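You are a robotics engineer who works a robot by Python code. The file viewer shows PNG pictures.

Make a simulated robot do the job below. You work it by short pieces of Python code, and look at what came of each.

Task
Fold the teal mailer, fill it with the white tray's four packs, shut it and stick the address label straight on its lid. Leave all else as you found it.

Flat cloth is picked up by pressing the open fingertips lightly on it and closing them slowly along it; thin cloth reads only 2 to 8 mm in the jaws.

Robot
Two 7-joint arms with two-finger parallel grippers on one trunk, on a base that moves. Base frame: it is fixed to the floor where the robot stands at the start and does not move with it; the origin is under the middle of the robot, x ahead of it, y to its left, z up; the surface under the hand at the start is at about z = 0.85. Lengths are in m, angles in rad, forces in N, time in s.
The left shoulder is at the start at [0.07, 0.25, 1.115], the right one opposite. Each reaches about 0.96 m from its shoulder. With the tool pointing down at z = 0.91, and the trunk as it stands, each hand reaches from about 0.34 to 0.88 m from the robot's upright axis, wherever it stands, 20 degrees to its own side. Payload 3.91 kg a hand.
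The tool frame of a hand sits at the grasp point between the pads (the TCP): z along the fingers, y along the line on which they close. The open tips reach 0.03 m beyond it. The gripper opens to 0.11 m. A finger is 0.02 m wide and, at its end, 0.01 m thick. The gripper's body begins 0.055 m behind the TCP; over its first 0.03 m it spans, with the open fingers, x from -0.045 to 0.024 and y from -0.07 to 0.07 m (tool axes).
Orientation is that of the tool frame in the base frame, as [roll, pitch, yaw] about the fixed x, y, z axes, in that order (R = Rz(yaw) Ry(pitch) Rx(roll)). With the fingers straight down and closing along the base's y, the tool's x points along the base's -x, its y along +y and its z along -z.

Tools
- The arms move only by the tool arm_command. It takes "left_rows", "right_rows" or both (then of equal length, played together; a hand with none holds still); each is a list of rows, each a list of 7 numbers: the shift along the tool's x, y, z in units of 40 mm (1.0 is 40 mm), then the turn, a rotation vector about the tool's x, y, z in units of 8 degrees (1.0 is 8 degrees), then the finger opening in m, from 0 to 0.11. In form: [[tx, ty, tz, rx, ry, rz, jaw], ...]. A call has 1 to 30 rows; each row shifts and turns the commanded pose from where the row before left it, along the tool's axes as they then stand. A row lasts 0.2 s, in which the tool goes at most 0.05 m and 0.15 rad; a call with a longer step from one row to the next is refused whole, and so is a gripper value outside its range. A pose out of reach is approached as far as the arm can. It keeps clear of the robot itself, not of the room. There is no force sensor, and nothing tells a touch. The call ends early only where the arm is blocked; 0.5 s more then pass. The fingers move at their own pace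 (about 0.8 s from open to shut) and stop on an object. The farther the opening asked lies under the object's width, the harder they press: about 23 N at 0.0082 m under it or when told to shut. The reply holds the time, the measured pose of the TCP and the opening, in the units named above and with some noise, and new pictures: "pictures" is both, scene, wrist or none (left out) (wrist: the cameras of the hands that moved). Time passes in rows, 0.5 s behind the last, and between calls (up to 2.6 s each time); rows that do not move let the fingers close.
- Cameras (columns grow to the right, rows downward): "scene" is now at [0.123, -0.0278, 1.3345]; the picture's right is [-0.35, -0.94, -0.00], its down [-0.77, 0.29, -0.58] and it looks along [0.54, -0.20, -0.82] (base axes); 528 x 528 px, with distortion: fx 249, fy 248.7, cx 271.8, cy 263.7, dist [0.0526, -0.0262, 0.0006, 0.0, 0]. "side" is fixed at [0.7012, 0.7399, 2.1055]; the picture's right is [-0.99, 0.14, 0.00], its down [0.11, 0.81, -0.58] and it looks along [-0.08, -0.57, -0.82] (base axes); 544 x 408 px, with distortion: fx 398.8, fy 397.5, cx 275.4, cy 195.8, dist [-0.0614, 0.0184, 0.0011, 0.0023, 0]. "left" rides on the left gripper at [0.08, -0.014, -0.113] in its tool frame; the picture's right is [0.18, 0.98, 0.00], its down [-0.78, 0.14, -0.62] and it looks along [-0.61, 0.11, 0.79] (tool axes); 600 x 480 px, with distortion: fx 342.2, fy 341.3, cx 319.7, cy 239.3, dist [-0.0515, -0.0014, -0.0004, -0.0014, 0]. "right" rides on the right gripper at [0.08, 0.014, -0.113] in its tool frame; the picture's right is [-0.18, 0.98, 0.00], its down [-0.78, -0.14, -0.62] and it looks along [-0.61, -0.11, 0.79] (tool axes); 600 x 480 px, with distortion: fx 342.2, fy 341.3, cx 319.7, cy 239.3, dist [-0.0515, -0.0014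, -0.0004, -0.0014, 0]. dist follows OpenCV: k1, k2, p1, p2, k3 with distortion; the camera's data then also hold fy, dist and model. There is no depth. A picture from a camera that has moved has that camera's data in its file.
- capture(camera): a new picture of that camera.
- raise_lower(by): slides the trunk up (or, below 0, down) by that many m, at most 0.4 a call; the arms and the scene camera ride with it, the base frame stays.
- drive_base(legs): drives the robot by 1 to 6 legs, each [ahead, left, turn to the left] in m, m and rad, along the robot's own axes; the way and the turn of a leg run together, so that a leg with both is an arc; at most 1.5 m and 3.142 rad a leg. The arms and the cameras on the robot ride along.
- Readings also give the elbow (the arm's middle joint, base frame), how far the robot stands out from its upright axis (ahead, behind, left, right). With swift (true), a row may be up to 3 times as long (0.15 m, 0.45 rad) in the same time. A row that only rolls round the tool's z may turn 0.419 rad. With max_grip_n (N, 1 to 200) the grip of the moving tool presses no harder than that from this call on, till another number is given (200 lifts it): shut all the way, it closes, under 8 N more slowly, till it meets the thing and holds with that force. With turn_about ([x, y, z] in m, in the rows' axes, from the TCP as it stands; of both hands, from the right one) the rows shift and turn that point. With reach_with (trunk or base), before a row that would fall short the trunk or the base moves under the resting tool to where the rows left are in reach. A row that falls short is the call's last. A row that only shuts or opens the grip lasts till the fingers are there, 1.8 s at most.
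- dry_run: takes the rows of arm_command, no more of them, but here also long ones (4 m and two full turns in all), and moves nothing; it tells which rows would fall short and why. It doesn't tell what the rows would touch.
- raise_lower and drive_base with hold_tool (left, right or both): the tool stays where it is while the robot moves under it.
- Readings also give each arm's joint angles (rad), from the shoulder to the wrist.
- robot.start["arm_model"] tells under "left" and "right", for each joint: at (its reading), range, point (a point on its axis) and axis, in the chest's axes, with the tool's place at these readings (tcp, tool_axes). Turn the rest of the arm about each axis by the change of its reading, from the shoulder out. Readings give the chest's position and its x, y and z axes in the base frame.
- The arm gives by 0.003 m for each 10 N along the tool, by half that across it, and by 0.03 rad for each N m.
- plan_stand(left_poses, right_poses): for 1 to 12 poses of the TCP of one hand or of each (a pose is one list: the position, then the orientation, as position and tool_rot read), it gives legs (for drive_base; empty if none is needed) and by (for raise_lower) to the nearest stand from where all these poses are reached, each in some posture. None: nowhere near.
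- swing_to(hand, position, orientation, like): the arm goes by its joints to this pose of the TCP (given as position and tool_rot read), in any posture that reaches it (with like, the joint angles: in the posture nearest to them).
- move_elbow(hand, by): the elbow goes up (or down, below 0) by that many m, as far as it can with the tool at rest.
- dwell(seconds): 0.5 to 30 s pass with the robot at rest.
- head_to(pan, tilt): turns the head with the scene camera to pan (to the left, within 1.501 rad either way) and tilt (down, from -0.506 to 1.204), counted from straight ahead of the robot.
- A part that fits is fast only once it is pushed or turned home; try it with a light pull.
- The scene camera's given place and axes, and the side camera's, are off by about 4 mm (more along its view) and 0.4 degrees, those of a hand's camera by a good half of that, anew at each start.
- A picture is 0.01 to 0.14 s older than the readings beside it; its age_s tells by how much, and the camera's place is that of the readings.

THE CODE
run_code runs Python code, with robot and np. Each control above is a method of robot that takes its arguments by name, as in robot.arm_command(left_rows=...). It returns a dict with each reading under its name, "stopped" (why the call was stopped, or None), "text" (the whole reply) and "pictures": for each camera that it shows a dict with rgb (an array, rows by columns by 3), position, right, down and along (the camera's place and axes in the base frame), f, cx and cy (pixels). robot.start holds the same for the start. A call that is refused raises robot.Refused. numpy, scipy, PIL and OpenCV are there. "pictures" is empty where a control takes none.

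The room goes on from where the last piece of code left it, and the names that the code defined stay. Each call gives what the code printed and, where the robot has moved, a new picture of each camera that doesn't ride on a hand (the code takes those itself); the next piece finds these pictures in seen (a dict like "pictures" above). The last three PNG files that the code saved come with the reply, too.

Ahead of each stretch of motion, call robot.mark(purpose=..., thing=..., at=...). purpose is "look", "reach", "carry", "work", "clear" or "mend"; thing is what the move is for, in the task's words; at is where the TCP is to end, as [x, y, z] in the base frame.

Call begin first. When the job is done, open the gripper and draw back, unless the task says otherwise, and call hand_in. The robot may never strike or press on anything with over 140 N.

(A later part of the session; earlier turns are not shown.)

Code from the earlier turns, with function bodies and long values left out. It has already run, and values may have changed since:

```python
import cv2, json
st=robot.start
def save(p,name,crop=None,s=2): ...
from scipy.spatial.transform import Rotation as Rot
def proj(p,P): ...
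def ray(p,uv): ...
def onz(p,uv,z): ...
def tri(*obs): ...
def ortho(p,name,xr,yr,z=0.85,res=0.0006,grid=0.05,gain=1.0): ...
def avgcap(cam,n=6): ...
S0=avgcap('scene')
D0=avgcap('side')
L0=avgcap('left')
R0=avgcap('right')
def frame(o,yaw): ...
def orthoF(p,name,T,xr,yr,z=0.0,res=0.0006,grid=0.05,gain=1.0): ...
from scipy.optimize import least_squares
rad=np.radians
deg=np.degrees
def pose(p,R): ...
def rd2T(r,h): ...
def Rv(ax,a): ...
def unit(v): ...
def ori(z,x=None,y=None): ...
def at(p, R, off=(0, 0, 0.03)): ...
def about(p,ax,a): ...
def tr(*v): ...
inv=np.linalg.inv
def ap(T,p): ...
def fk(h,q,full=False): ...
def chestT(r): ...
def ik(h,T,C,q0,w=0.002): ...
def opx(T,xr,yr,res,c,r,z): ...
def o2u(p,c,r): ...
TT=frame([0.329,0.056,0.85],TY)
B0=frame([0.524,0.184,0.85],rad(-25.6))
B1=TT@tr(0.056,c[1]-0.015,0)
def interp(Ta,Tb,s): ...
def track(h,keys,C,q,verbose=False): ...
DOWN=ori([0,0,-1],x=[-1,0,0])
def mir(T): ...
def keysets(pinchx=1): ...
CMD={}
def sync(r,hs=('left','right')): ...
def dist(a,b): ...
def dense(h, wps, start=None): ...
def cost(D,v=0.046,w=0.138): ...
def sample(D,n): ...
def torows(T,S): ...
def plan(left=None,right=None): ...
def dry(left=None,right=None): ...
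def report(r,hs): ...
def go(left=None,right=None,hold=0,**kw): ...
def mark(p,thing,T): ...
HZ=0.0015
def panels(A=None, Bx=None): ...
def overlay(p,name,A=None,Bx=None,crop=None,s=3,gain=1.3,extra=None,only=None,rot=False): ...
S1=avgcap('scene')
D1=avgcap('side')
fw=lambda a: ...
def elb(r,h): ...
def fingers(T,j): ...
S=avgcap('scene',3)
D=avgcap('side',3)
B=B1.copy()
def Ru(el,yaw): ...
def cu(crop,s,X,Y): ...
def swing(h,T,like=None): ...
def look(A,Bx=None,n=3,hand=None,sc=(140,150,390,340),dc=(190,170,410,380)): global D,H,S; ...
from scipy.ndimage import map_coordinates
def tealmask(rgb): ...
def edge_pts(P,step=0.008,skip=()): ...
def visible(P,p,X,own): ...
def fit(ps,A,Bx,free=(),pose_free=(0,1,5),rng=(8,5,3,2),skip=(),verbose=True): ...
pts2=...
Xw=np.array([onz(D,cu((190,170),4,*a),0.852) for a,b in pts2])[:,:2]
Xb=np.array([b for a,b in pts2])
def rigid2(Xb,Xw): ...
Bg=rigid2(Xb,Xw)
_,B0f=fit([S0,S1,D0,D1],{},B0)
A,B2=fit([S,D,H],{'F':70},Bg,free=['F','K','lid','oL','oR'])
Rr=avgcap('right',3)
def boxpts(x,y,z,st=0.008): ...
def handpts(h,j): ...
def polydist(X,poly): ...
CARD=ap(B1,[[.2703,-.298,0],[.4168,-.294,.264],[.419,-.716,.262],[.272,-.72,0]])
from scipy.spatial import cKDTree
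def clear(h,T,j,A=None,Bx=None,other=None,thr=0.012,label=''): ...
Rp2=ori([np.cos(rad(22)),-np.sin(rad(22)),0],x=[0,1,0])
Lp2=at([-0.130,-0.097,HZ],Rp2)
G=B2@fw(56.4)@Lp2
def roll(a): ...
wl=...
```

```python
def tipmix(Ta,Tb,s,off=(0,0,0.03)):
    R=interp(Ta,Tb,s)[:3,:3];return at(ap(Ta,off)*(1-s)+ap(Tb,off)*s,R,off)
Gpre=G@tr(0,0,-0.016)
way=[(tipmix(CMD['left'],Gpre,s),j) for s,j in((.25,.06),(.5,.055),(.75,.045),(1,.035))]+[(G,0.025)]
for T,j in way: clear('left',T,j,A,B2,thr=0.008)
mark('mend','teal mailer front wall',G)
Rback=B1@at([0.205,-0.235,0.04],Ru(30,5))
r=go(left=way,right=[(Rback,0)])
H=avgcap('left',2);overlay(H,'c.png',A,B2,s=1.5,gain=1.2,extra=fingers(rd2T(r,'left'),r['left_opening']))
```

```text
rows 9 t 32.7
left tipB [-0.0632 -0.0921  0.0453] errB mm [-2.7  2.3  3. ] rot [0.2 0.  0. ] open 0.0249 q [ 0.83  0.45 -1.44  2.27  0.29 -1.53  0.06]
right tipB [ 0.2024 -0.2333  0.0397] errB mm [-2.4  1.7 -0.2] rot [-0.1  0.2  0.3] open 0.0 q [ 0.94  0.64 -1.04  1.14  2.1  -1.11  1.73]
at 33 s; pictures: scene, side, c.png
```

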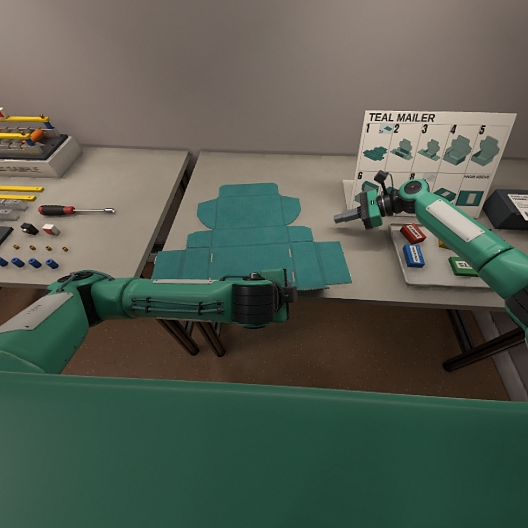

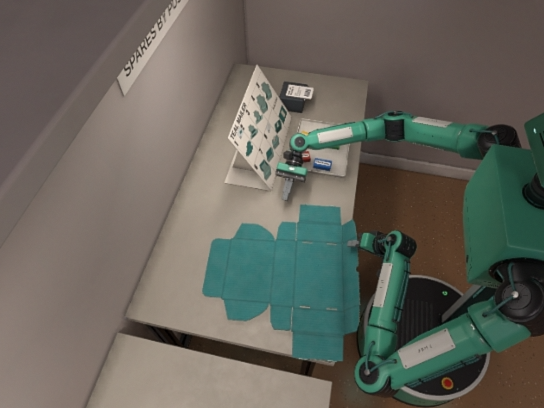

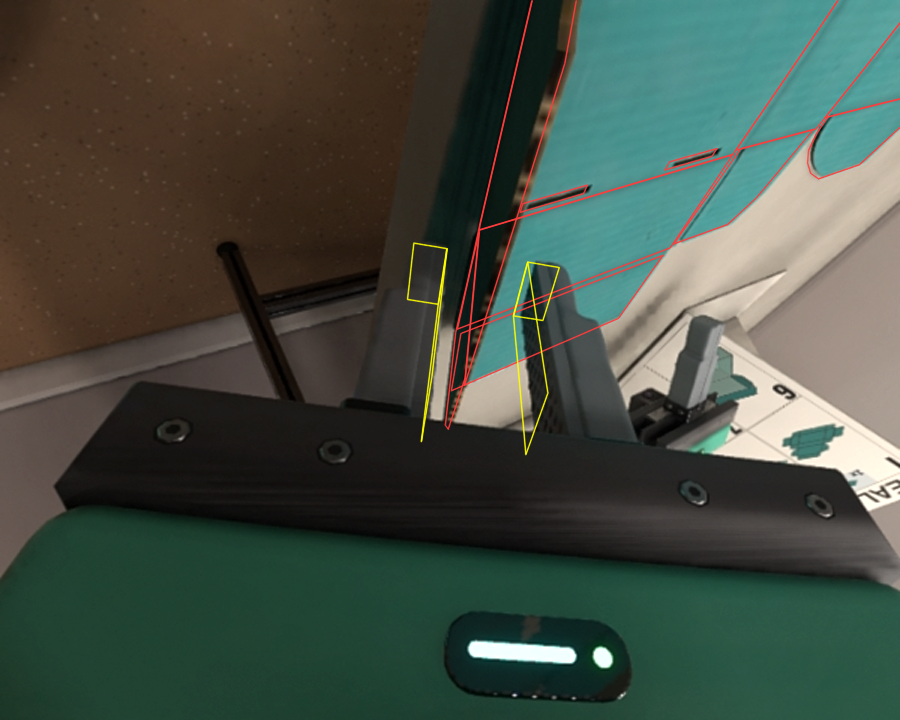

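```python
M=rd2T(r,'left');print('cam offset in tool',ap(inv(M),H['position']))
sync(r)
wall=B2@fw(56.4);gr=inv(wall)@CMD['left']
print('grip in wall frame',ap(gr,[0,0,.03]))
gr[2,3]=HZ;Lp2=gr.copy()
r=go(left=[(wall@Lp2,0.0)])
sync(r,['left'])
mark('work','teal mailer front wall',B1@fw(148)@Lp2)
wl=[(interp(B2,B1,min(1,i/6))@fw(a)@Lp2,0,0,0.7) for i,a in enumerate(np.linspace(56.4,148,10)) if i]
r=go(left=wl);sync(r,['left'])
H=avgcap('left',2);S=avgcap('scene',2);D=avgcap('side',2);Rr=avgcap('right',2)
A,Bx=fit([S,D,H,Rr],{'F':148},B1,free=['F'])
overlay(D,'b.png',A,Bx,crop=(190,170,410,380),s=4);overlay(H,'c.png',A,Bx,s=1.5,gain=1.2)
```

```text
cam offset in tool [ 0.0794 -0.0148 -0.1117]
grip in wall frame [-0.1338 -0.0943  0.0012]
rows 1 t 33.4
left tipB [-0.0628 -0.0936  0.0452] errB mm [ 0.2 -1.5 -0.3] rot [-0.2  0.  -0. ] open 0.0024 q [ 0.83  0.45 -1.43  2.26  0.29 -1.53  0.06]
rows 13 t 36.5
left tipB [-0.0363 -0.096   0.0343] errB mm [-0.1 -1.6  4.8] rot [-0.4 -0.2  0. ] open 0.0043 q [ 0.91  0.23 -1.12  1.25  1.93 -1.82 -0.36]
fit: n [224, 251, 16, 78] med res 0.36 pose in table [0.0618 0.1723 0.    ] rpy [ 0.    0.   -0.22] {'F': np.float64(140.9)}
at 37 s; pictures: scene, side, b.png, c.png
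```

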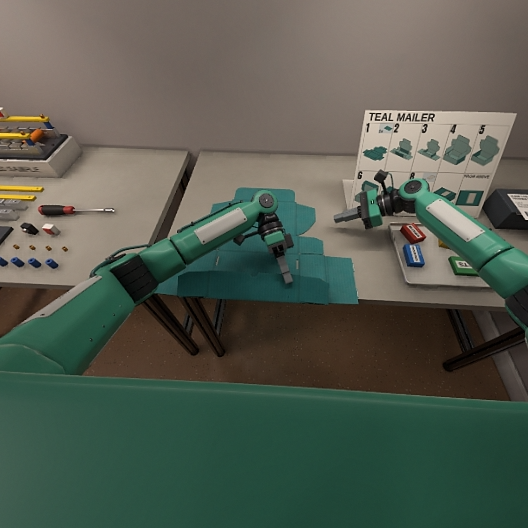

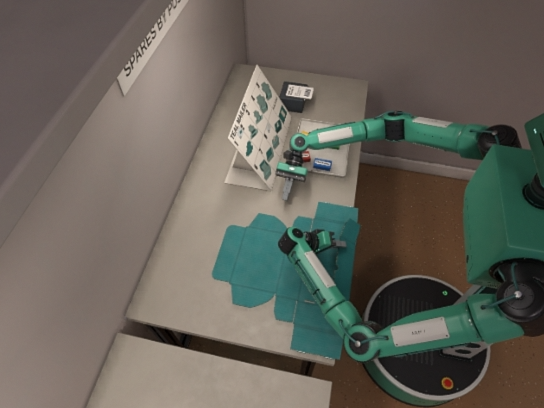

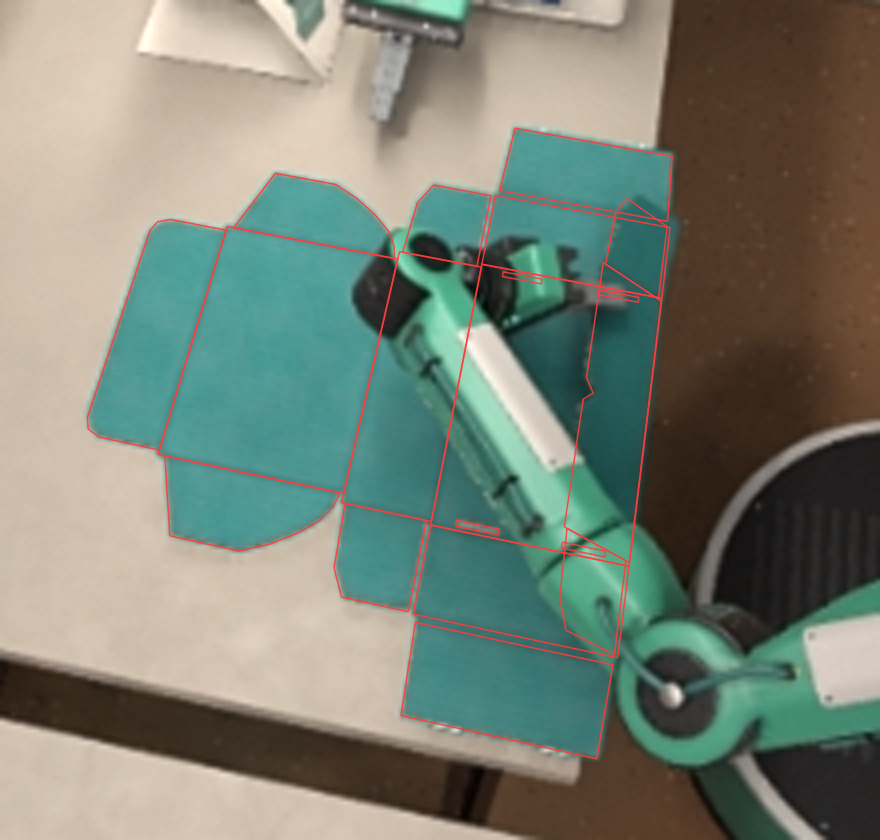

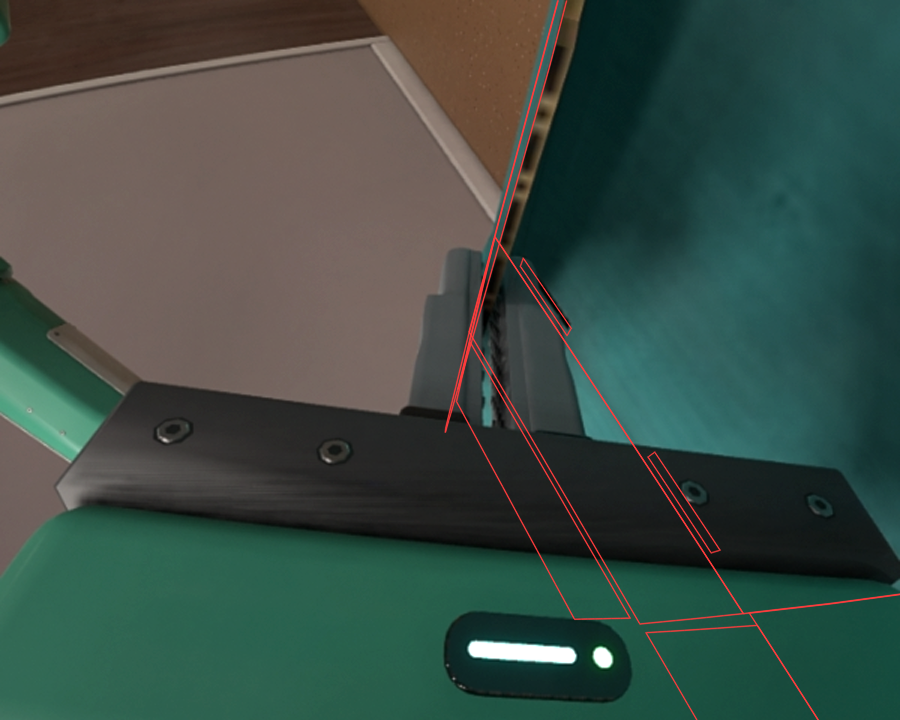

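```python
def camT(p): return pose(p['position'],Rot.from_matrix(np.stack([p['right'],p['down'],p['along']],1)).as_matrix())
MNT={'left':inv(rd2T(st,'left'))@camT(L0),'right':inv(rd2T(st,'right'))@camT(R0)}
for h in MNT: print(MNT[h])
def settled(h,n=3):
    Ts=[camT(robot.capture(camera=h)['pictures'][h])@inv(MNT[h]) for i in range(n)]
    return pose(np.mean([T[:3,3] for T in Ts],0),Rot.from_matrix([T[:3,:3] for T in Ts]).mean().as_matrix()),Ts
def diff(M,T): return np.round(B[:3,:3].T@(M[:3,3]-T[:3,3])*1000,1),np.round(deg(B[:3,:3].T@Rot.from_matrix(M[:3,:3]@T[:3,:3].T).as_rotvec()),2)
Ms,Ts=settled('left');print('left vs target',diff(Ms,B1@fw(148)@Lp2),'vs reading',diff(Ms,CMD['left']),[diff(T,Ms)[0] for T in Ts])
Ms,Ts=settled('right');print('right vs target',diff(Ms,Rback),'vs reading',diff(Ms,rd2T(r,'right')))
print(robot.capture(camera='left')['text'])
```

```text
[[ 0.1782 -0.7753 -0.6059  0.082 ]
 [ 0.984   0.1406  0.1095 -0.0147]
 [ 0.0003 -0.6157  0.788  -0.1127]
 [ 0.      0.      0.      1.    ]]
[[-0.1795 -0.775  -0.606   0.0802]
 [ 0.9838 -0.141  -0.1111  0.0154]
 [ 0.0007 -0.6161  0.7877 -0.1138]
 [ 0.      0.      0.      1.    ]]
left vs target (array([ 1.7, -3. ,  1.7]), array([-0.13, -0.29,  0.25])) vs reading (array([ 1.8, -1.4, -3.1]), array([ 0.26, -0.08,  0.23])) [array([0., 0., 0.]), array([0., 0., 0.]), array([0., 0., 0.])]
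right vs target (array([-2.2,  1.5,  0. ]), array([-0.2 ,  0.03,  0.2 ])) vs reading (array([ 1.2,  0.2, -0.1]), array([ 0.03, -0.  ,  0.17]))
taken
at 39 s; pictures: none, as the robot has not moved
```

```python
MNT['left'][:3,3]=[0.08,-0.014,-0.113];MNT['right'][:3,3]=[0.08,0.014,-0.113]
def resync(*hs):
    for h in hs: CMD[h]=settled(h,1)[0]
resync('left','right')
lift=B1@roll(15)@fw(78)@Lp2
mark('work','teal mailer: tilt up to get under the lid',lift)
r=go(left=[(B1@fw(a)@Lp2,0,0,0.9) for a in(135,120,105)]+[(B1@roll(2)@fw(88)@Lp2,0,0.3,0.7),(lift,0,0,0.45)],pictures='wrist')
print(inv(rd2T(r,'left'))@camT(r['pictures']['left']))
print('settled',diff(settled('left',1)[0],lift))
H=avgcap('left',2);S=avgcap('scene',2);D=avgcap('side',2);Rr=avgcap('right',2)
A,Bx=fit([S,D,H,Rr],{'F':78,'oL':8},B1@roll(15),free=['F','K','lid','oL','dL'],pose_free=range(6))
overlay(D,'b.png',A,Bx,crop=(190,170,410,380),s=4);overlay(Rr,'c.png',A,Bx,s=1.5,gain=1.2)
print(ap(inv(B1),panels(A,Bx)[0]['dR']),ap(inv(B1),panels(A,Bx)[0]['eKR']))
```

```text
rows 12 t 41.5
left tipB [-0.0899 -0.0683  0.1308] errB mm [ 2.1  1.5 -1.8] rot [0.1 0.2 0.1] open 0.0026 q [ 0.88  0.65 -1.11  2.36  1.02 -1.28 -0.1 ]
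[[ 0.1777 -0.7757 -0.6055  0.0801]
 [ 0.9841  0.1415  0.1075 -0.0148]
 [ 0.0023 -0.615   0.7885 -0.1127]
 [ 0.      0.      0.      1.    ]]
settled (array([ 1.2,  1.3, -2.4]), array([ 0.15,  0.31, -0.02]))
fit: n [183, 276, 47, 26] med res 0.26 pose in table [0.0581 0.1847 0.0539] rpy [-14.63   0.38  -0.07] {'F': np.float64(76.9), 'K': np.float64(-2.4), 'lid': np.float64(0.9), 'oL': np.float64(9.4), 'dL': np.float64(0.4)}
[[ 0.1611 -0.0987  0.08  ]
 [ 0.1641 -0.1113  0.0832]
 [ 0.1721 -0.1249  0.0865]
 [ 0.1871 -0.1386  0.0895]
 [ 0.2071 -0.1523  0.0924]
 [ 0.2301 -0.1631  0.0945]
 [ 0.2881 -0.1635  0.0926]
 [ 0.311  -0.0998  0.0752]] [[ 0.0872 -0.1056  0.0854]
 [ 0.0872 -0.1801  0.1049]
 [ 0.1412 -0.1807  0.1023]
 [ 0.1522 -0.1595  0.0963]
 [ 0.1551 -0.1064  0.0822]]
at 41 s; pictures: scene, side, b.png, c.png
```

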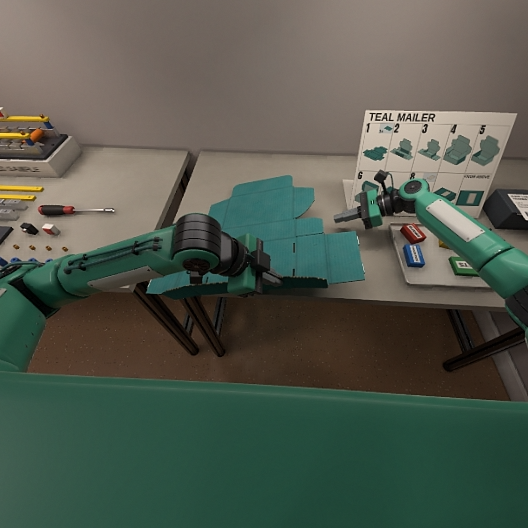

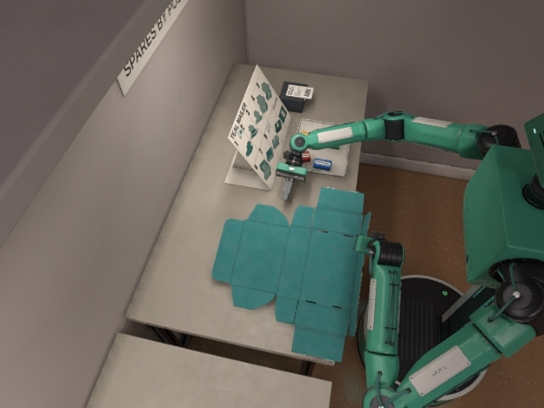

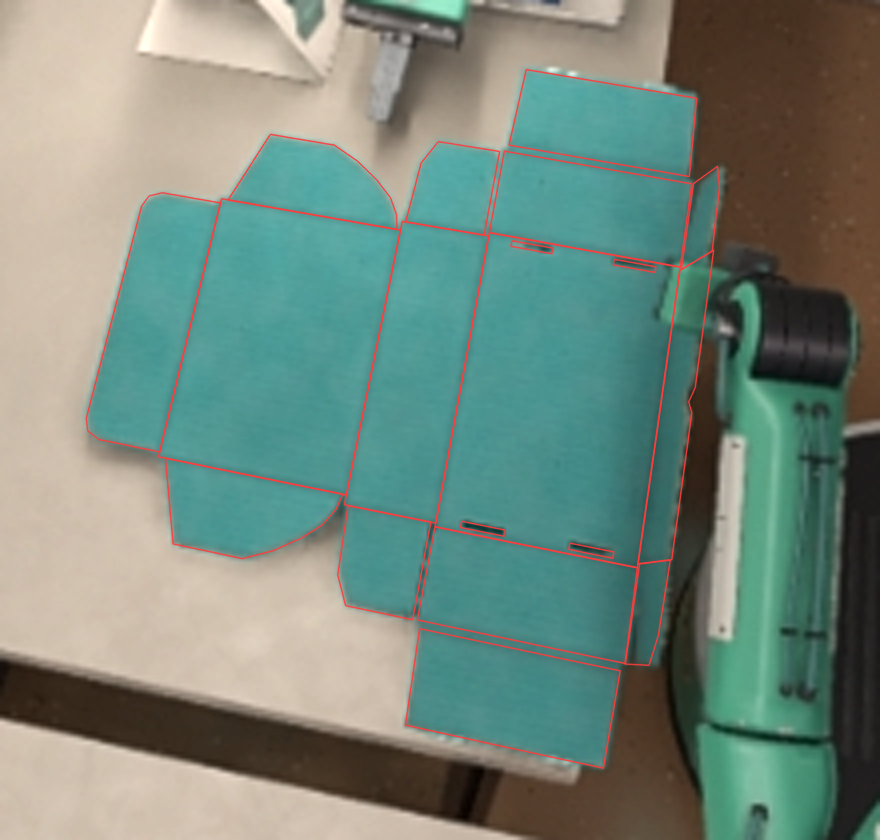

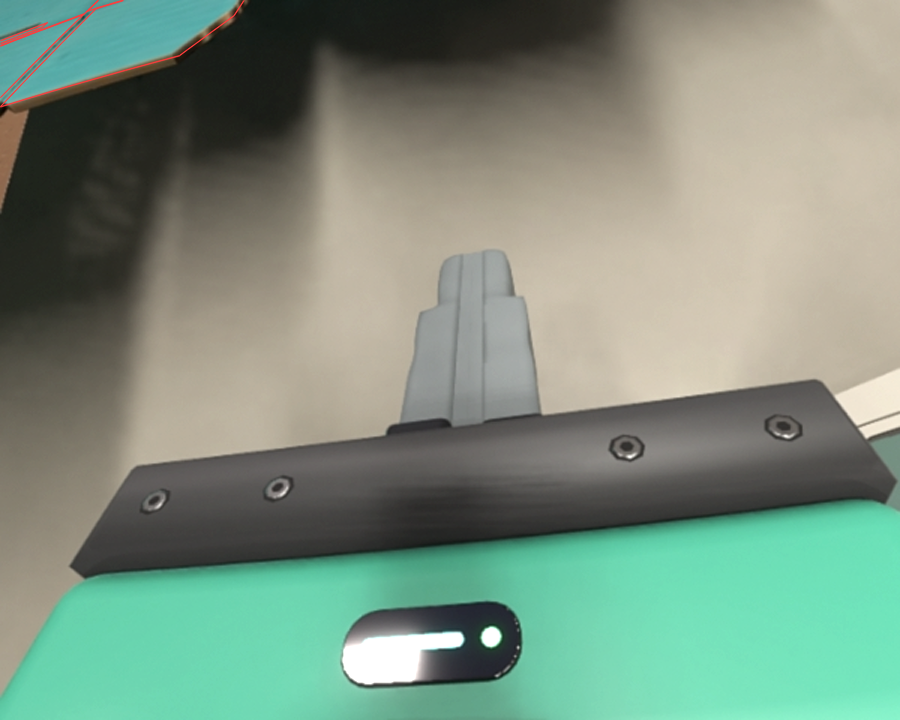

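```python
U1=B1@at([0.205,-0.113,0.03],Ru(18,3))
for s in(0.3,0.6,1): clear('right',interp(CMD['right'],U1,s),0,A,Bx,label=s)
clear('right',U1,0,{'K':24,'dR':10},B1,label='after')
resync('left','right')
mark('reach','teal mailer lid, from beneath',U1)
r=go(right=[(U1,0,0,0.6)]);print(elb(r,'right'))
down=B1@tr(0,0,0.002)@fw(76)@Lp2
mark('carry','teal mailer: lay down on the table',down)
r=go(left=[(down,0,0,0.4),(down,0.010,0,0.5)])
H=avgcap('left',2);S=avgcap('scene',2);D=avgcap('side',2);Rr=avgcap('right',2)
A,Bx=fit([S,D,H,Rr],{'F':78,'K':15},B1,free=['F','K','lid','dR'],pose_free=range(6))
overlay(D,'a.png',A,Bx,crop=(190,170,410,380),s=4);overlay(H,'b.png',A,Bx,s=1.5,gain=1.2);overlay(Rr,'c.png',A,Bx,s=1.5,gain=1.2)
```

```text
0.3 
0.6 
1 
after f+/dR 4, f-/lid 8, f-/dR -1, body/eKR 10, body/dR 8
rows 6 t 43.6
right tipB [ 0.2057 -0.1146  0.0327] errB mm [ 0.7 -1.6  2.5] rot [ 0.2 -0.1 -0.1] open 0.0 q [ 0.88  0.44 -0.97  1.05  2.19 -1.04  1.62]
[-0.144 -0.472  0.157]
rows 6 t 45.4
left tipB [-0.0941 -0.0924  0.0546] errB mm [-0.3  1.9 -0.1] rot [-0.1 -0.1 -0.2] open 0.0093 q [ 0.89  0.48 -1.31  2.25  0.8  -1.48 -0.04]
fit: n [195, 284, 78, 90] med res 0.27 pose in table [0.0582 0.1778 0.019 ] rpy [-2.07 -8.87  1.3 ] {'F': np.float64(79.9), 'K': np.float64(-0.2), 'lid': np.float64(1.1), 'dR': np.float64(4.2)}
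at 45 s; pictures: scene, side, a.png, b.png, c.png
```

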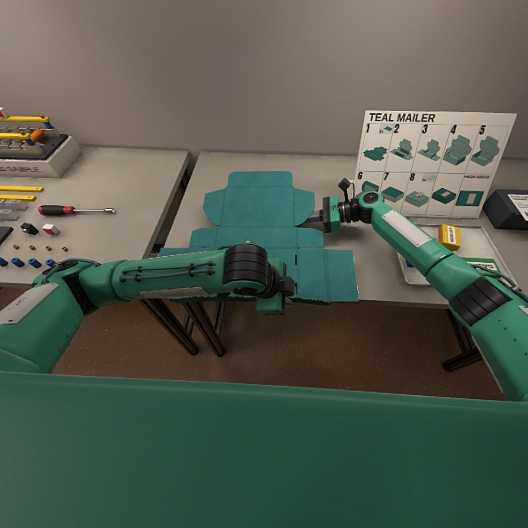

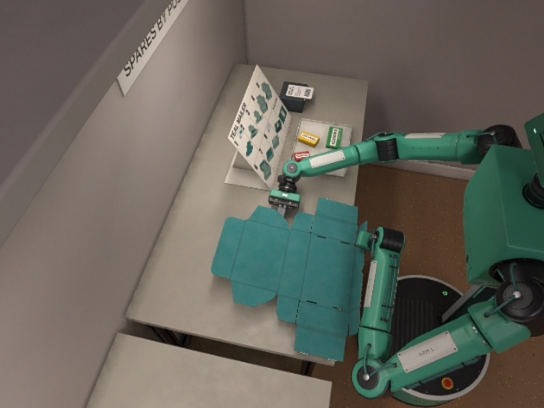

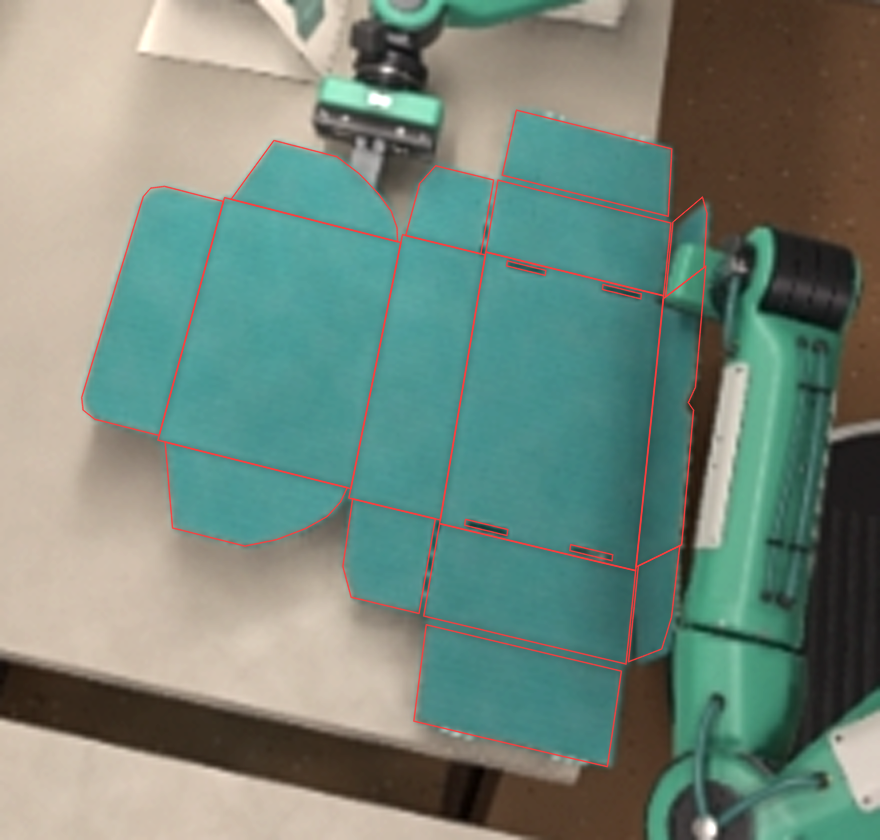

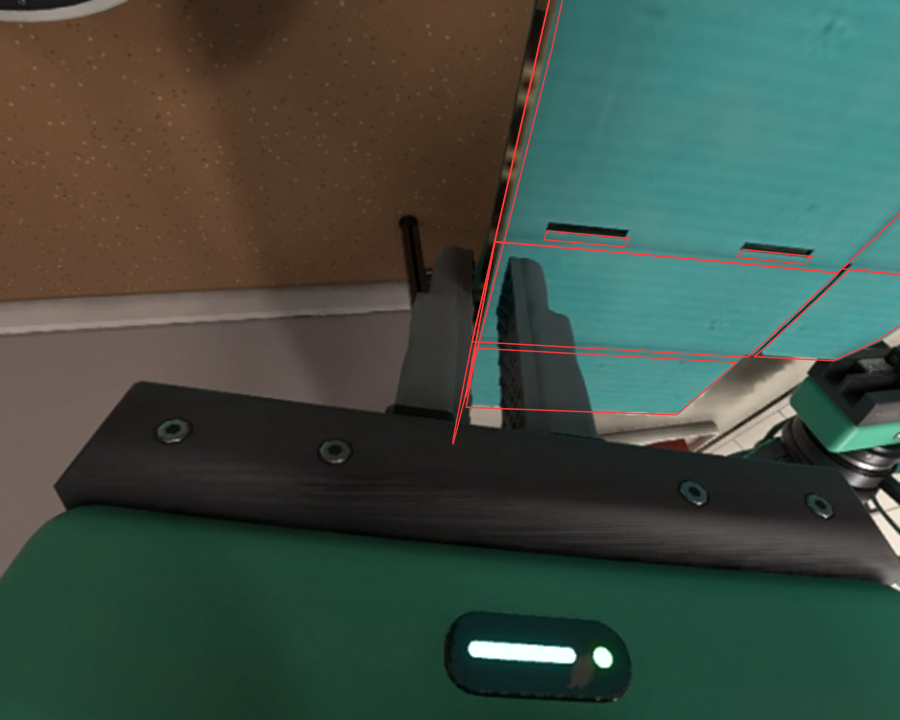

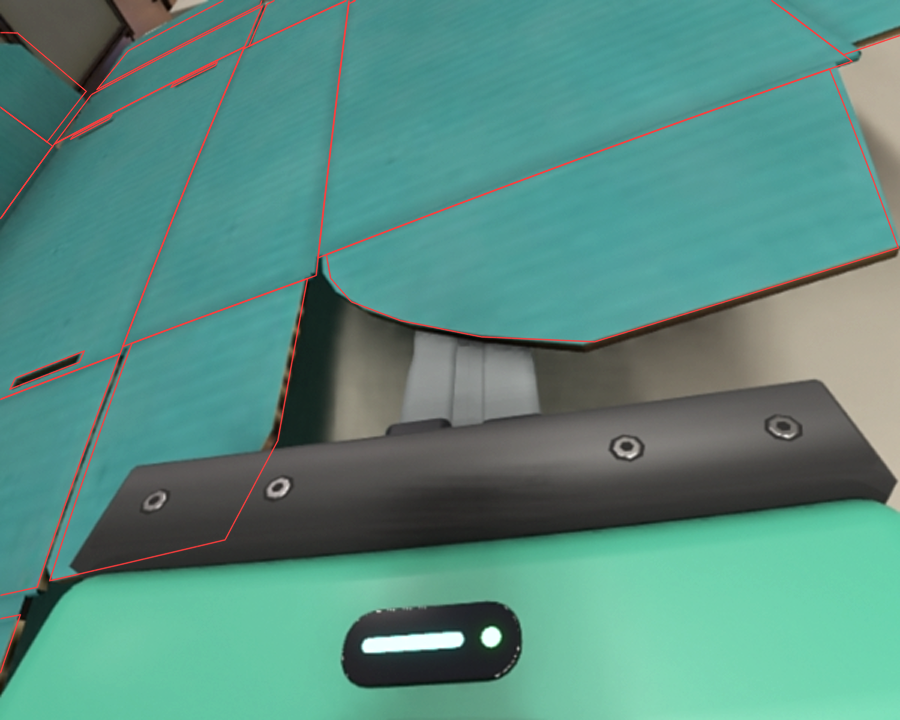

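```python
resync('left','right')
Bp=TT@frame([0.0582,0.177,0],rad(1.0));Bp[2,3]=0.85
Rpin=Rv([0,1,0],-28)@DOWN
def pinpose(Bx,x,y,z,R=Rpin): return Bx@at([x,y,z],R,(0.01,0,0.03))
out=CMD['left']@tr(0,0,-0.036)
wl=[(CMD['left']@tr(0,0,-0.004),0.028,0.3,0.6),(out,0.04,0.4),(Bp@at([-0.03,-0.03,0.10],interp(inv(Bp)@out,pose([0,0,0],Rpin),0.55)[:3,:3]),0.09,0.45),(pinpose(Bp,0.008,0.05,0.045),0.10)]
for T,j in plan(left=wl)['left']: clear('left',T,j,A,Bx,(CMD['right'],0),thr=0.008)
dry(left=wl+[(pinpose(Bp,0.01,0.05,0.0),)])
def touch(h,R,j,p,n,parts=('f+','f-'),zmin=0.0):
    # pose with tip centre over p so that the fingers just touch the plane through p with normal n (n points into the panel)
    X=np.concatenate([handpts(h,j)[k] for k in parts]);X=X[X[:,2]>=zmin]
    T=at(p,R);d=((ap(T,X)-p)@n).max();return tr(*(-np.array(n)*d))@T
def backpose(K,rr,y,el,ps):
    W=about([.081,0,HZ],[0,-1,0],K)
    return touch('right',Ru(el,ps),0,ap(W,[.081+rr,y,0]),W[:3,2])
BK=[(35,.11,-.105,12,-5),(50,.09,-.10,11,-15),(65,.072,-.10,14,-24),(80,.063,-.10,18,-29),(95,.062,-.10,22,-30),(110,.062,-.10,26,-27),(125,.062,-.10,30,-22),(137,.062,-.10,33,-18),(146,.062,-.10,35,-15)]
for k in BK: clear('right',Bp@backpose(*k),0,{'F':80,'K':k[0],'lid':min(0,110-k[0])},Bp,(pinpose(Bp,0.01,0.05,0.003),0.1),label=k[0])
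for l in(-25,-30,-35,-40): clear('left',pinpose(Bp,0.01,0.05,0.003),0.1,{'F':80,'K':146,'lid':l},Bp,label=l)
dry(right=[(Bp@backpose(*k),) for k in BK]);
```

```text
f+/F 7
 
 f-/F 7
 f-/F 1
 f-/F -1
 f-/F 6
 
 
 
 
 
 
 
 
dry n=15: every row is in reach
35 f+/lid 10, f+/dR 3, f-/lid 5, f-/dR -1, body/eKR 8, body/dR 3
50 f+/lid 9, f+/dR 10, f-/K 12, f-/lid 2, f-/dR -0, body/eKR 8, body/dR 8
65 f+/K 10, f+/lid 8, f-/K 1, f-/lid 0, f-/eKR 7, f-/dR 2, body/eKR 8
80 f+/K 9, f+/lid 9, f-/K 0, f-/lid 3, f-/eKR 6, f-/dR 5, body/eKR 11
95 f+/K 9, f+/lid 9, f-/K -0, f-/lid 2, f-/eKR 7, f-/dR 6
110 f+/K 8, f+/lid 11, f-/K 0, f-/lid 2, f-/eKR 7, f-/dR 9
125 f+/K 8, f-/K 0, f-/lid 6, f-/eKR 7, f-/dR 11, body/dR 7
137 f+/K 6, f-/K 0, f-/lid 7, f-/eKR 8, f-/dR 12, body/dR -0
146 f+/K 5, f-/K 0, f-/lid 7, f-/eKR 8, f-/dR 11, body/dR -1
-25 f+/base 0, f+/K 5, f+/lid 2, f+/eKL 10, f+/dL 2, f+/table 3, f-/base 0, f-/K 5, f-/lid 2, f-/table 3, body/lid -0, body/dL -0, wrist/lid -1, wrist/tuck 4
-30 f+/base 0, f+/K 5, f+/lid 5, f+/eKL 10, f+/dL 5, f+/table 3, f-/base 0, f-/K 5, f-/lid 5, f-/table 3, body/lid -1, body/dL -1, wrist/lid 1, wrist/tuck -0
-35 f+/base 0, f+/K 5, f+/lid 5, f+/eKL 10, f+/dL 6, f+/table 3, f-/base 0, f-/K 5, f-/lid 5, f-/table 3, body/lid -1, body/dL 1, wrist/lid -1, wrist/tuck -1
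-40 f+/base 0, f+/K 5, f+/lid 5, f+/eKL 10, f+/dL 6, f+/table 3, f-/base 0, f-/K 5, f-/lid 5, f-/table 3, body/lid -1, body/dL 6, wrist/lid -1, wrist/tuck -1
dry n=9: every row is in reach
at 45 s; pictures: scene, side
```

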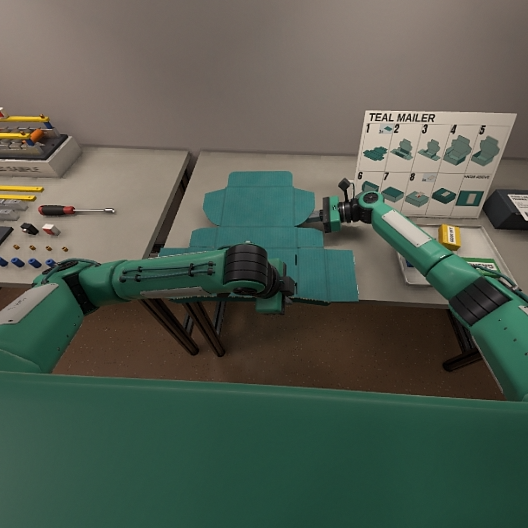

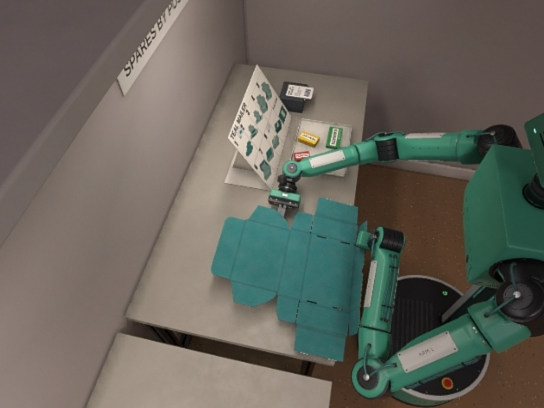

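```python
out=CMD['left']@tr(0,0,-0.055)
wl=[(CMD['left']@tr(0,0,-0.004),0.026,0.3,0.6),(out,0.035,0.35),(Bp@at([-0.03,-0.02,0.125],interp(inv(Bp)@out,pose([0,0,0],Rpin),0.6)[:3,:3]),0.085,0.45),(pinpose(Bp,-0.005,0.05,0.04),0.10,0.3),(pinpose(Bp,-0.005,0.05,-0.004),0.10,0,0.3)]
for T,j in plan(left=wl)['left'][:-4]: clear('left',T,j,A,Bx,(CMD['right'],0),thr=0.008)
mark('work','teal mailer base: hold down',wl[-1][0])
r=go(left=wl);print(elb(r,'left'))
M=settled('left',1)[0];print('settled',diff(M,CMD['left']),'edge z',ap(inv(Bp),ap(M,[[0.01,.055,.03],[0.01,-.055,.03]])))
def shots(n=2):
    global H,S,D,Rr
    H=avgcap('left',n);S=avgcap('scene',n);D=avgcap('side',n);Rr=avgcap('right',n);return [S,D,H,Rr]
A,Bx=fit(shots(),{'F':80,'K':18,'dR':12},Bp,free=['F','K','lid','dR'])
overlay(D,'a.png',A,Bx,crop=(190,170,410,380),s=4);overlay(H,'b.png',A,Bx,s=1.5,gain=1.2);overlay(Rr,'c.png',A,Bx,s=1.5,gain=1.2)
```

```text
f+/F 8
 
 
 
 
 
 
 
 
 
 
 
 
rows 17 t 49.2
left tipB [0.0061 0.0545 0.0074] errB mm [ 0.6 -0.2  6.5] rot [ 0.  -0.6  0.2] open 0.1 q [ 0.59  0.57 -1.03  2.15  0.36 -1.69  1.14]
[-0.237  0.382  0.104]
settled (array([-1.2, -0.9,  5.7]), array([-0.03, -0.6 ,  0.27])) edge z [[-0.0062  0.1041  0.0017]
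 [-0.0057 -0.0059  0.0018]]
fit: n [193, 284, 37, 65] med res 0.36 pose in table [0.0594 0.1778 0.    ] rpy [0.   0.   1.58] {'F': np.float64(75.9), 'K': np.float64(20.2), 'lid': np.float64(1.6), 'dR': np.float64(21.9)}
at 49 s; pictures: scene, side, a.png, b.png, c.png
```

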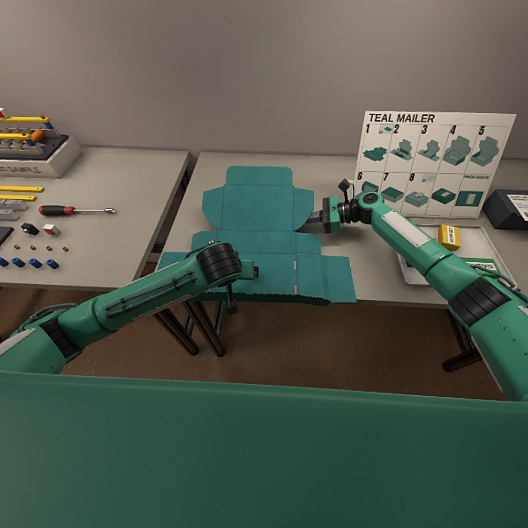

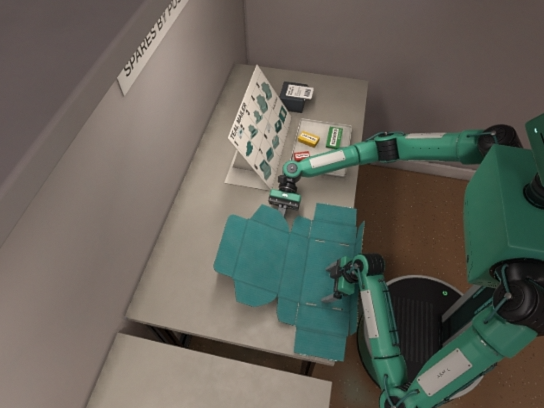

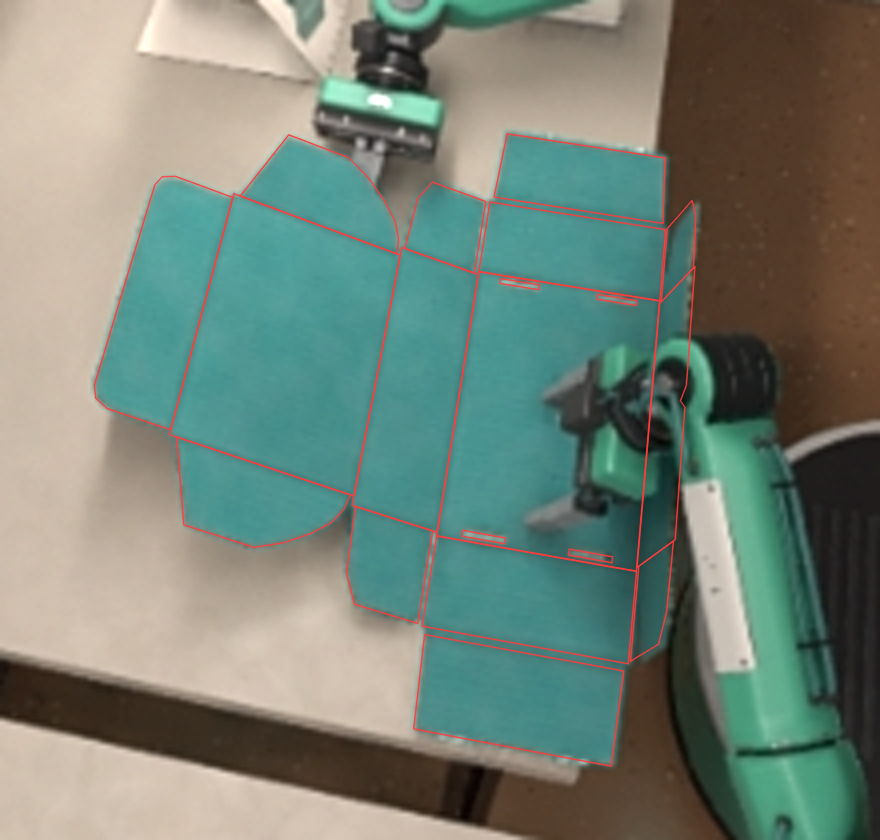

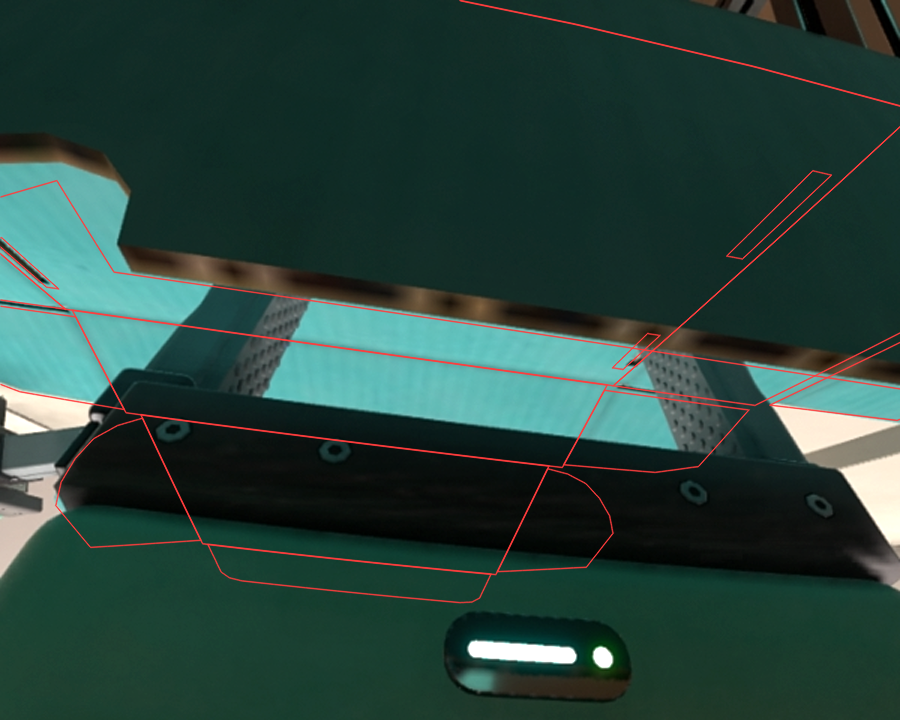

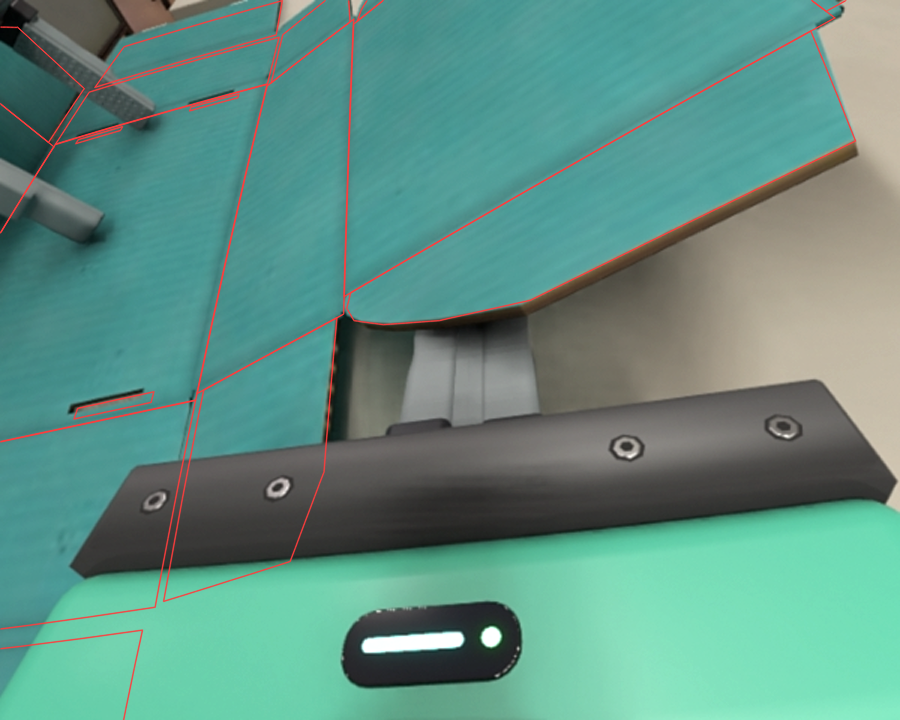

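```python
Bp=Bx.copy();B=Bp.copy();PIN=settled('left',1)[0]
BK=[(35,.11,-.106,12,-5),(50,.09,-.104,11,-15),(65,.07,-.104,14,-24),(80,.06,-.104,18,-29),(95,.058,-.104,21,-30),(110,.058,-.104,23,-30),(125,.058,-.104,25,-29),(139,.058,-.104,26,-28),(152,.058,-.104,27,-27)]
for k in BK[4:]: clear('right',Bp@backpose(*k),0,{'F':76,'K':k[0],'lid':min(0,113-k[0]-(k[0]-113)*0.25)},Bp,(PIN,0.1),label=k[0])
resync('right')
mark('work','teal mailer back wall',Bp@backpose(*BK[-1]))
r=go(right=[(Bp@backpose(*k),0,0.4,0.45) for k in BK[:5]]+[(Bp@backpose(*BK[5]),0,0,0.45)]);print(elb(r,'right'))
print('pin moved',diff(settled('left',1)[0],PIN),'right',diff(settled('right',1)[0],CMD['right']))
A,Bx=fit(shots(),{'F':76,'K':108},Bp,free=['F','K','lid','dR'])
overlay(D,'a.png',A,Bx,crop=(190,150,410,380),s=4);overlay(Rr,'c.png',A,Bx,s=1.5,gain=1.2)
```

```text
95 f+/K 9, f+/lid 11, f-/K 0, f-/lid 5, f-/eKR 7, f-/dR 8
110 f+/K 8, f-/K -0, f-/lid 5, f-/eKR 6, f-/dR 9
125 f+/K 7, f-/K 0, f-/lid 8, f-/eKR 6, f-/dR 12
139 f+/K 6, f-/K 0, f-/lid 10, f-/eKR 6
152 f+/K 4, f+/eKR 12, f-/K -0, f-/lid 11, f-/eKR 6
rows 10 t 51.5
right tipB [ 0.072  -0.1031  0.0597] errB mm [0.3 0.8 0. ] rot [-0.2  0.  -0.6] open 0.0 q [ 0.96  0.44 -1.1   1.18  2.17 -1.47  1.55]
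[-0.146 -0.474  0.181]
pin moved (array([-2.1, -0.1,  1.5]), array([ 0.14,  0.32, -0.46])) right (array([3.3, 1.4, 0.6]), array([-0.06, -0.08, -0.57]))
fit: n [173, 238, 21, 53] med res 0.42 pose in table [0.0571 0.179  0.    ] rpy [0.   0.   1.06] {'F': np.float64(75.4), 'K': np.float64(104.3), 'lid': np.float64(-0.3), 'dR': np.float64(6.9)}
at 52 s; pictures: scene, side, a.png, c.png
```

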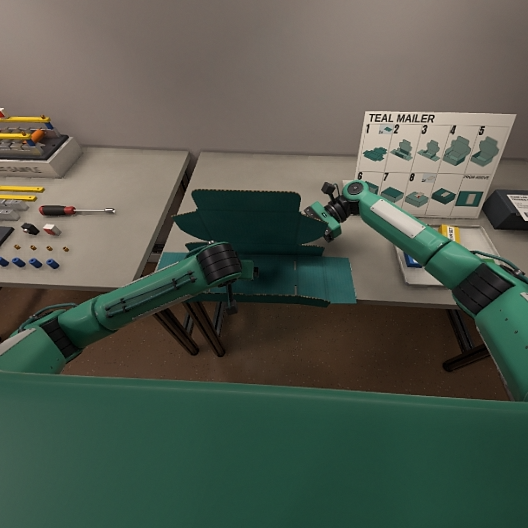

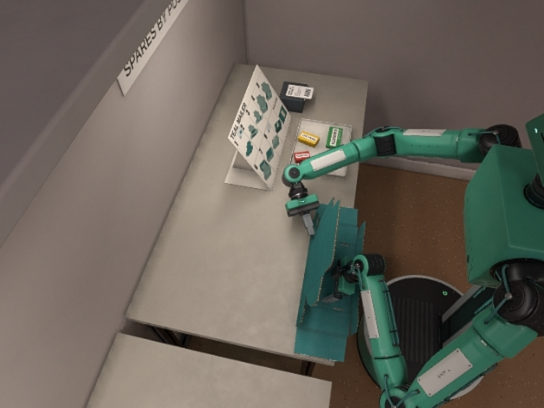

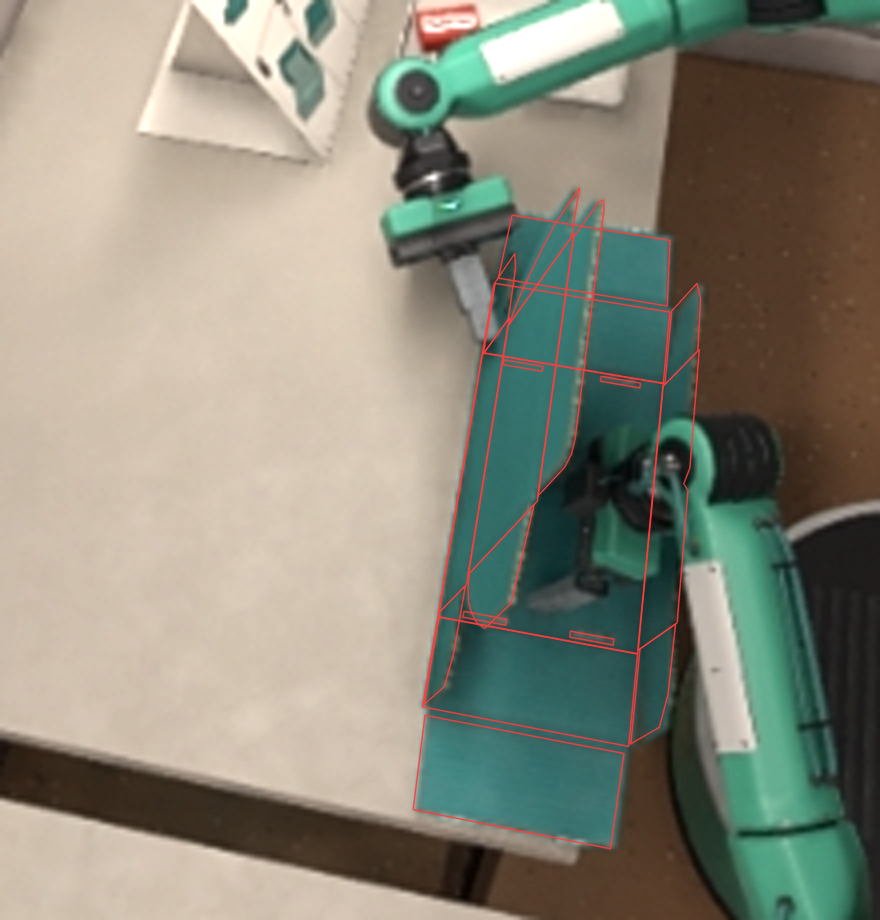

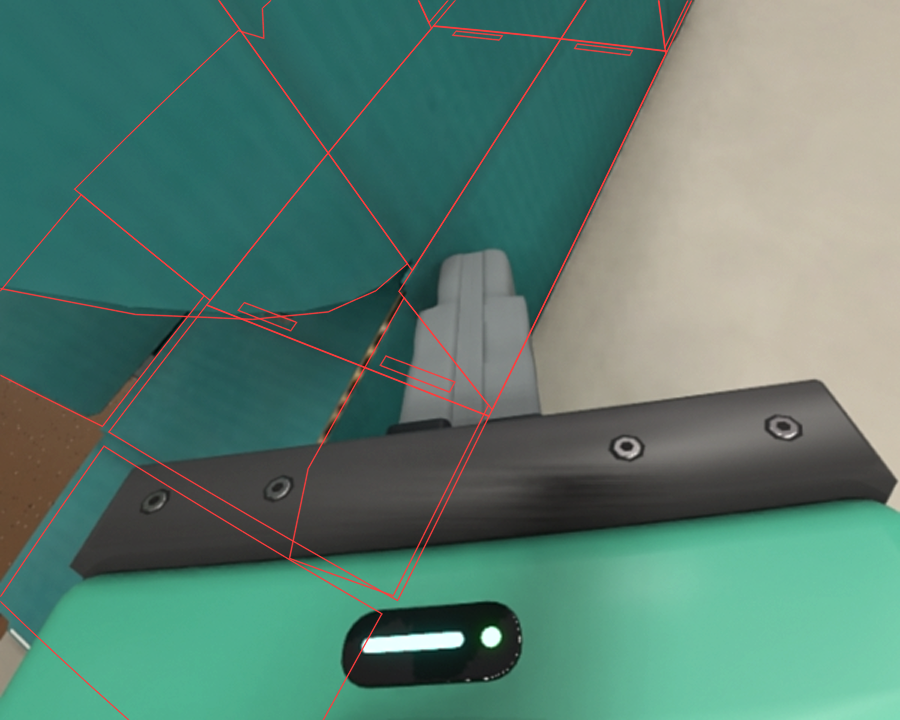

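```python
Bp=Bx.copy();B=Bp.copy()
resync('right')
BK2=[(125,.058,-.104,25,-29),(139,.058,-.104,26,-28),(150,.058,-.104,27,-27),(157,.058,-.104,27,-27)]
clear('right',Bp@backpose(*BK2[-1]),0,{'F':76,'K':152,'lid':-48},Bp,(PIN,0.1))
r=go(right=[(Bp@backpose(*k),0,0.4,0.3) for k in BK2[:-1]]+[(Bp@backpose(*BK2[-1]),0,0,0.2)]);print(elb(r,'right'))
print('pin moved',diff(settled('left',1)[0],PIN),'right',diff(settled('right',1)[0],CMD['right']))
A,Bx=fit(shots(),{'F':76,'K':150,'lid':-45,'dR':7},Bp,free=['F','K','lid','dR'])
overlay(D,'a.png',A,Bx,crop=(190,150,410,380),s=4);overlay(Rr,'c.png',A,Bx,s=1.5,gain=1.2)
```

```text
f+/K -1, f+/eKR 7, f-/K -1, f-/lid 7, f-/eKR 1, f-/dR 10
rows 6 t 53.0
right tipB [ 0.0364 -0.106   0.0448] errB mm [ 3.7 -2.3  8.9] rot [ 1.  -0.2 -0.3] open 0.0 q [ 0.89  0.54 -1.11  1.4   2.1  -1.32  1.64]
[-0.167 -0.513  0.168]
pin moved (array([-2.8, -0.7,  0.4]), array([ 0.  ,  0.01, -1.21])) right (array([ 4.5, -0.4,  9.6]), array([ 1.04, -0.19, -0.3 ]))
fit: n [135, 195, 30, 39] med res 0.53 pose in table [0.0521 0.1782 0.    ] rpy [ 0.    0.   -1.31] {'F': np.float64(76.4), 'K': np.float64(137.3), 'lid': np.float64(-24.5), 'dR': np.float64(9.4)}
at 53 s; pictures: scene, side, a.png, c.png
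```

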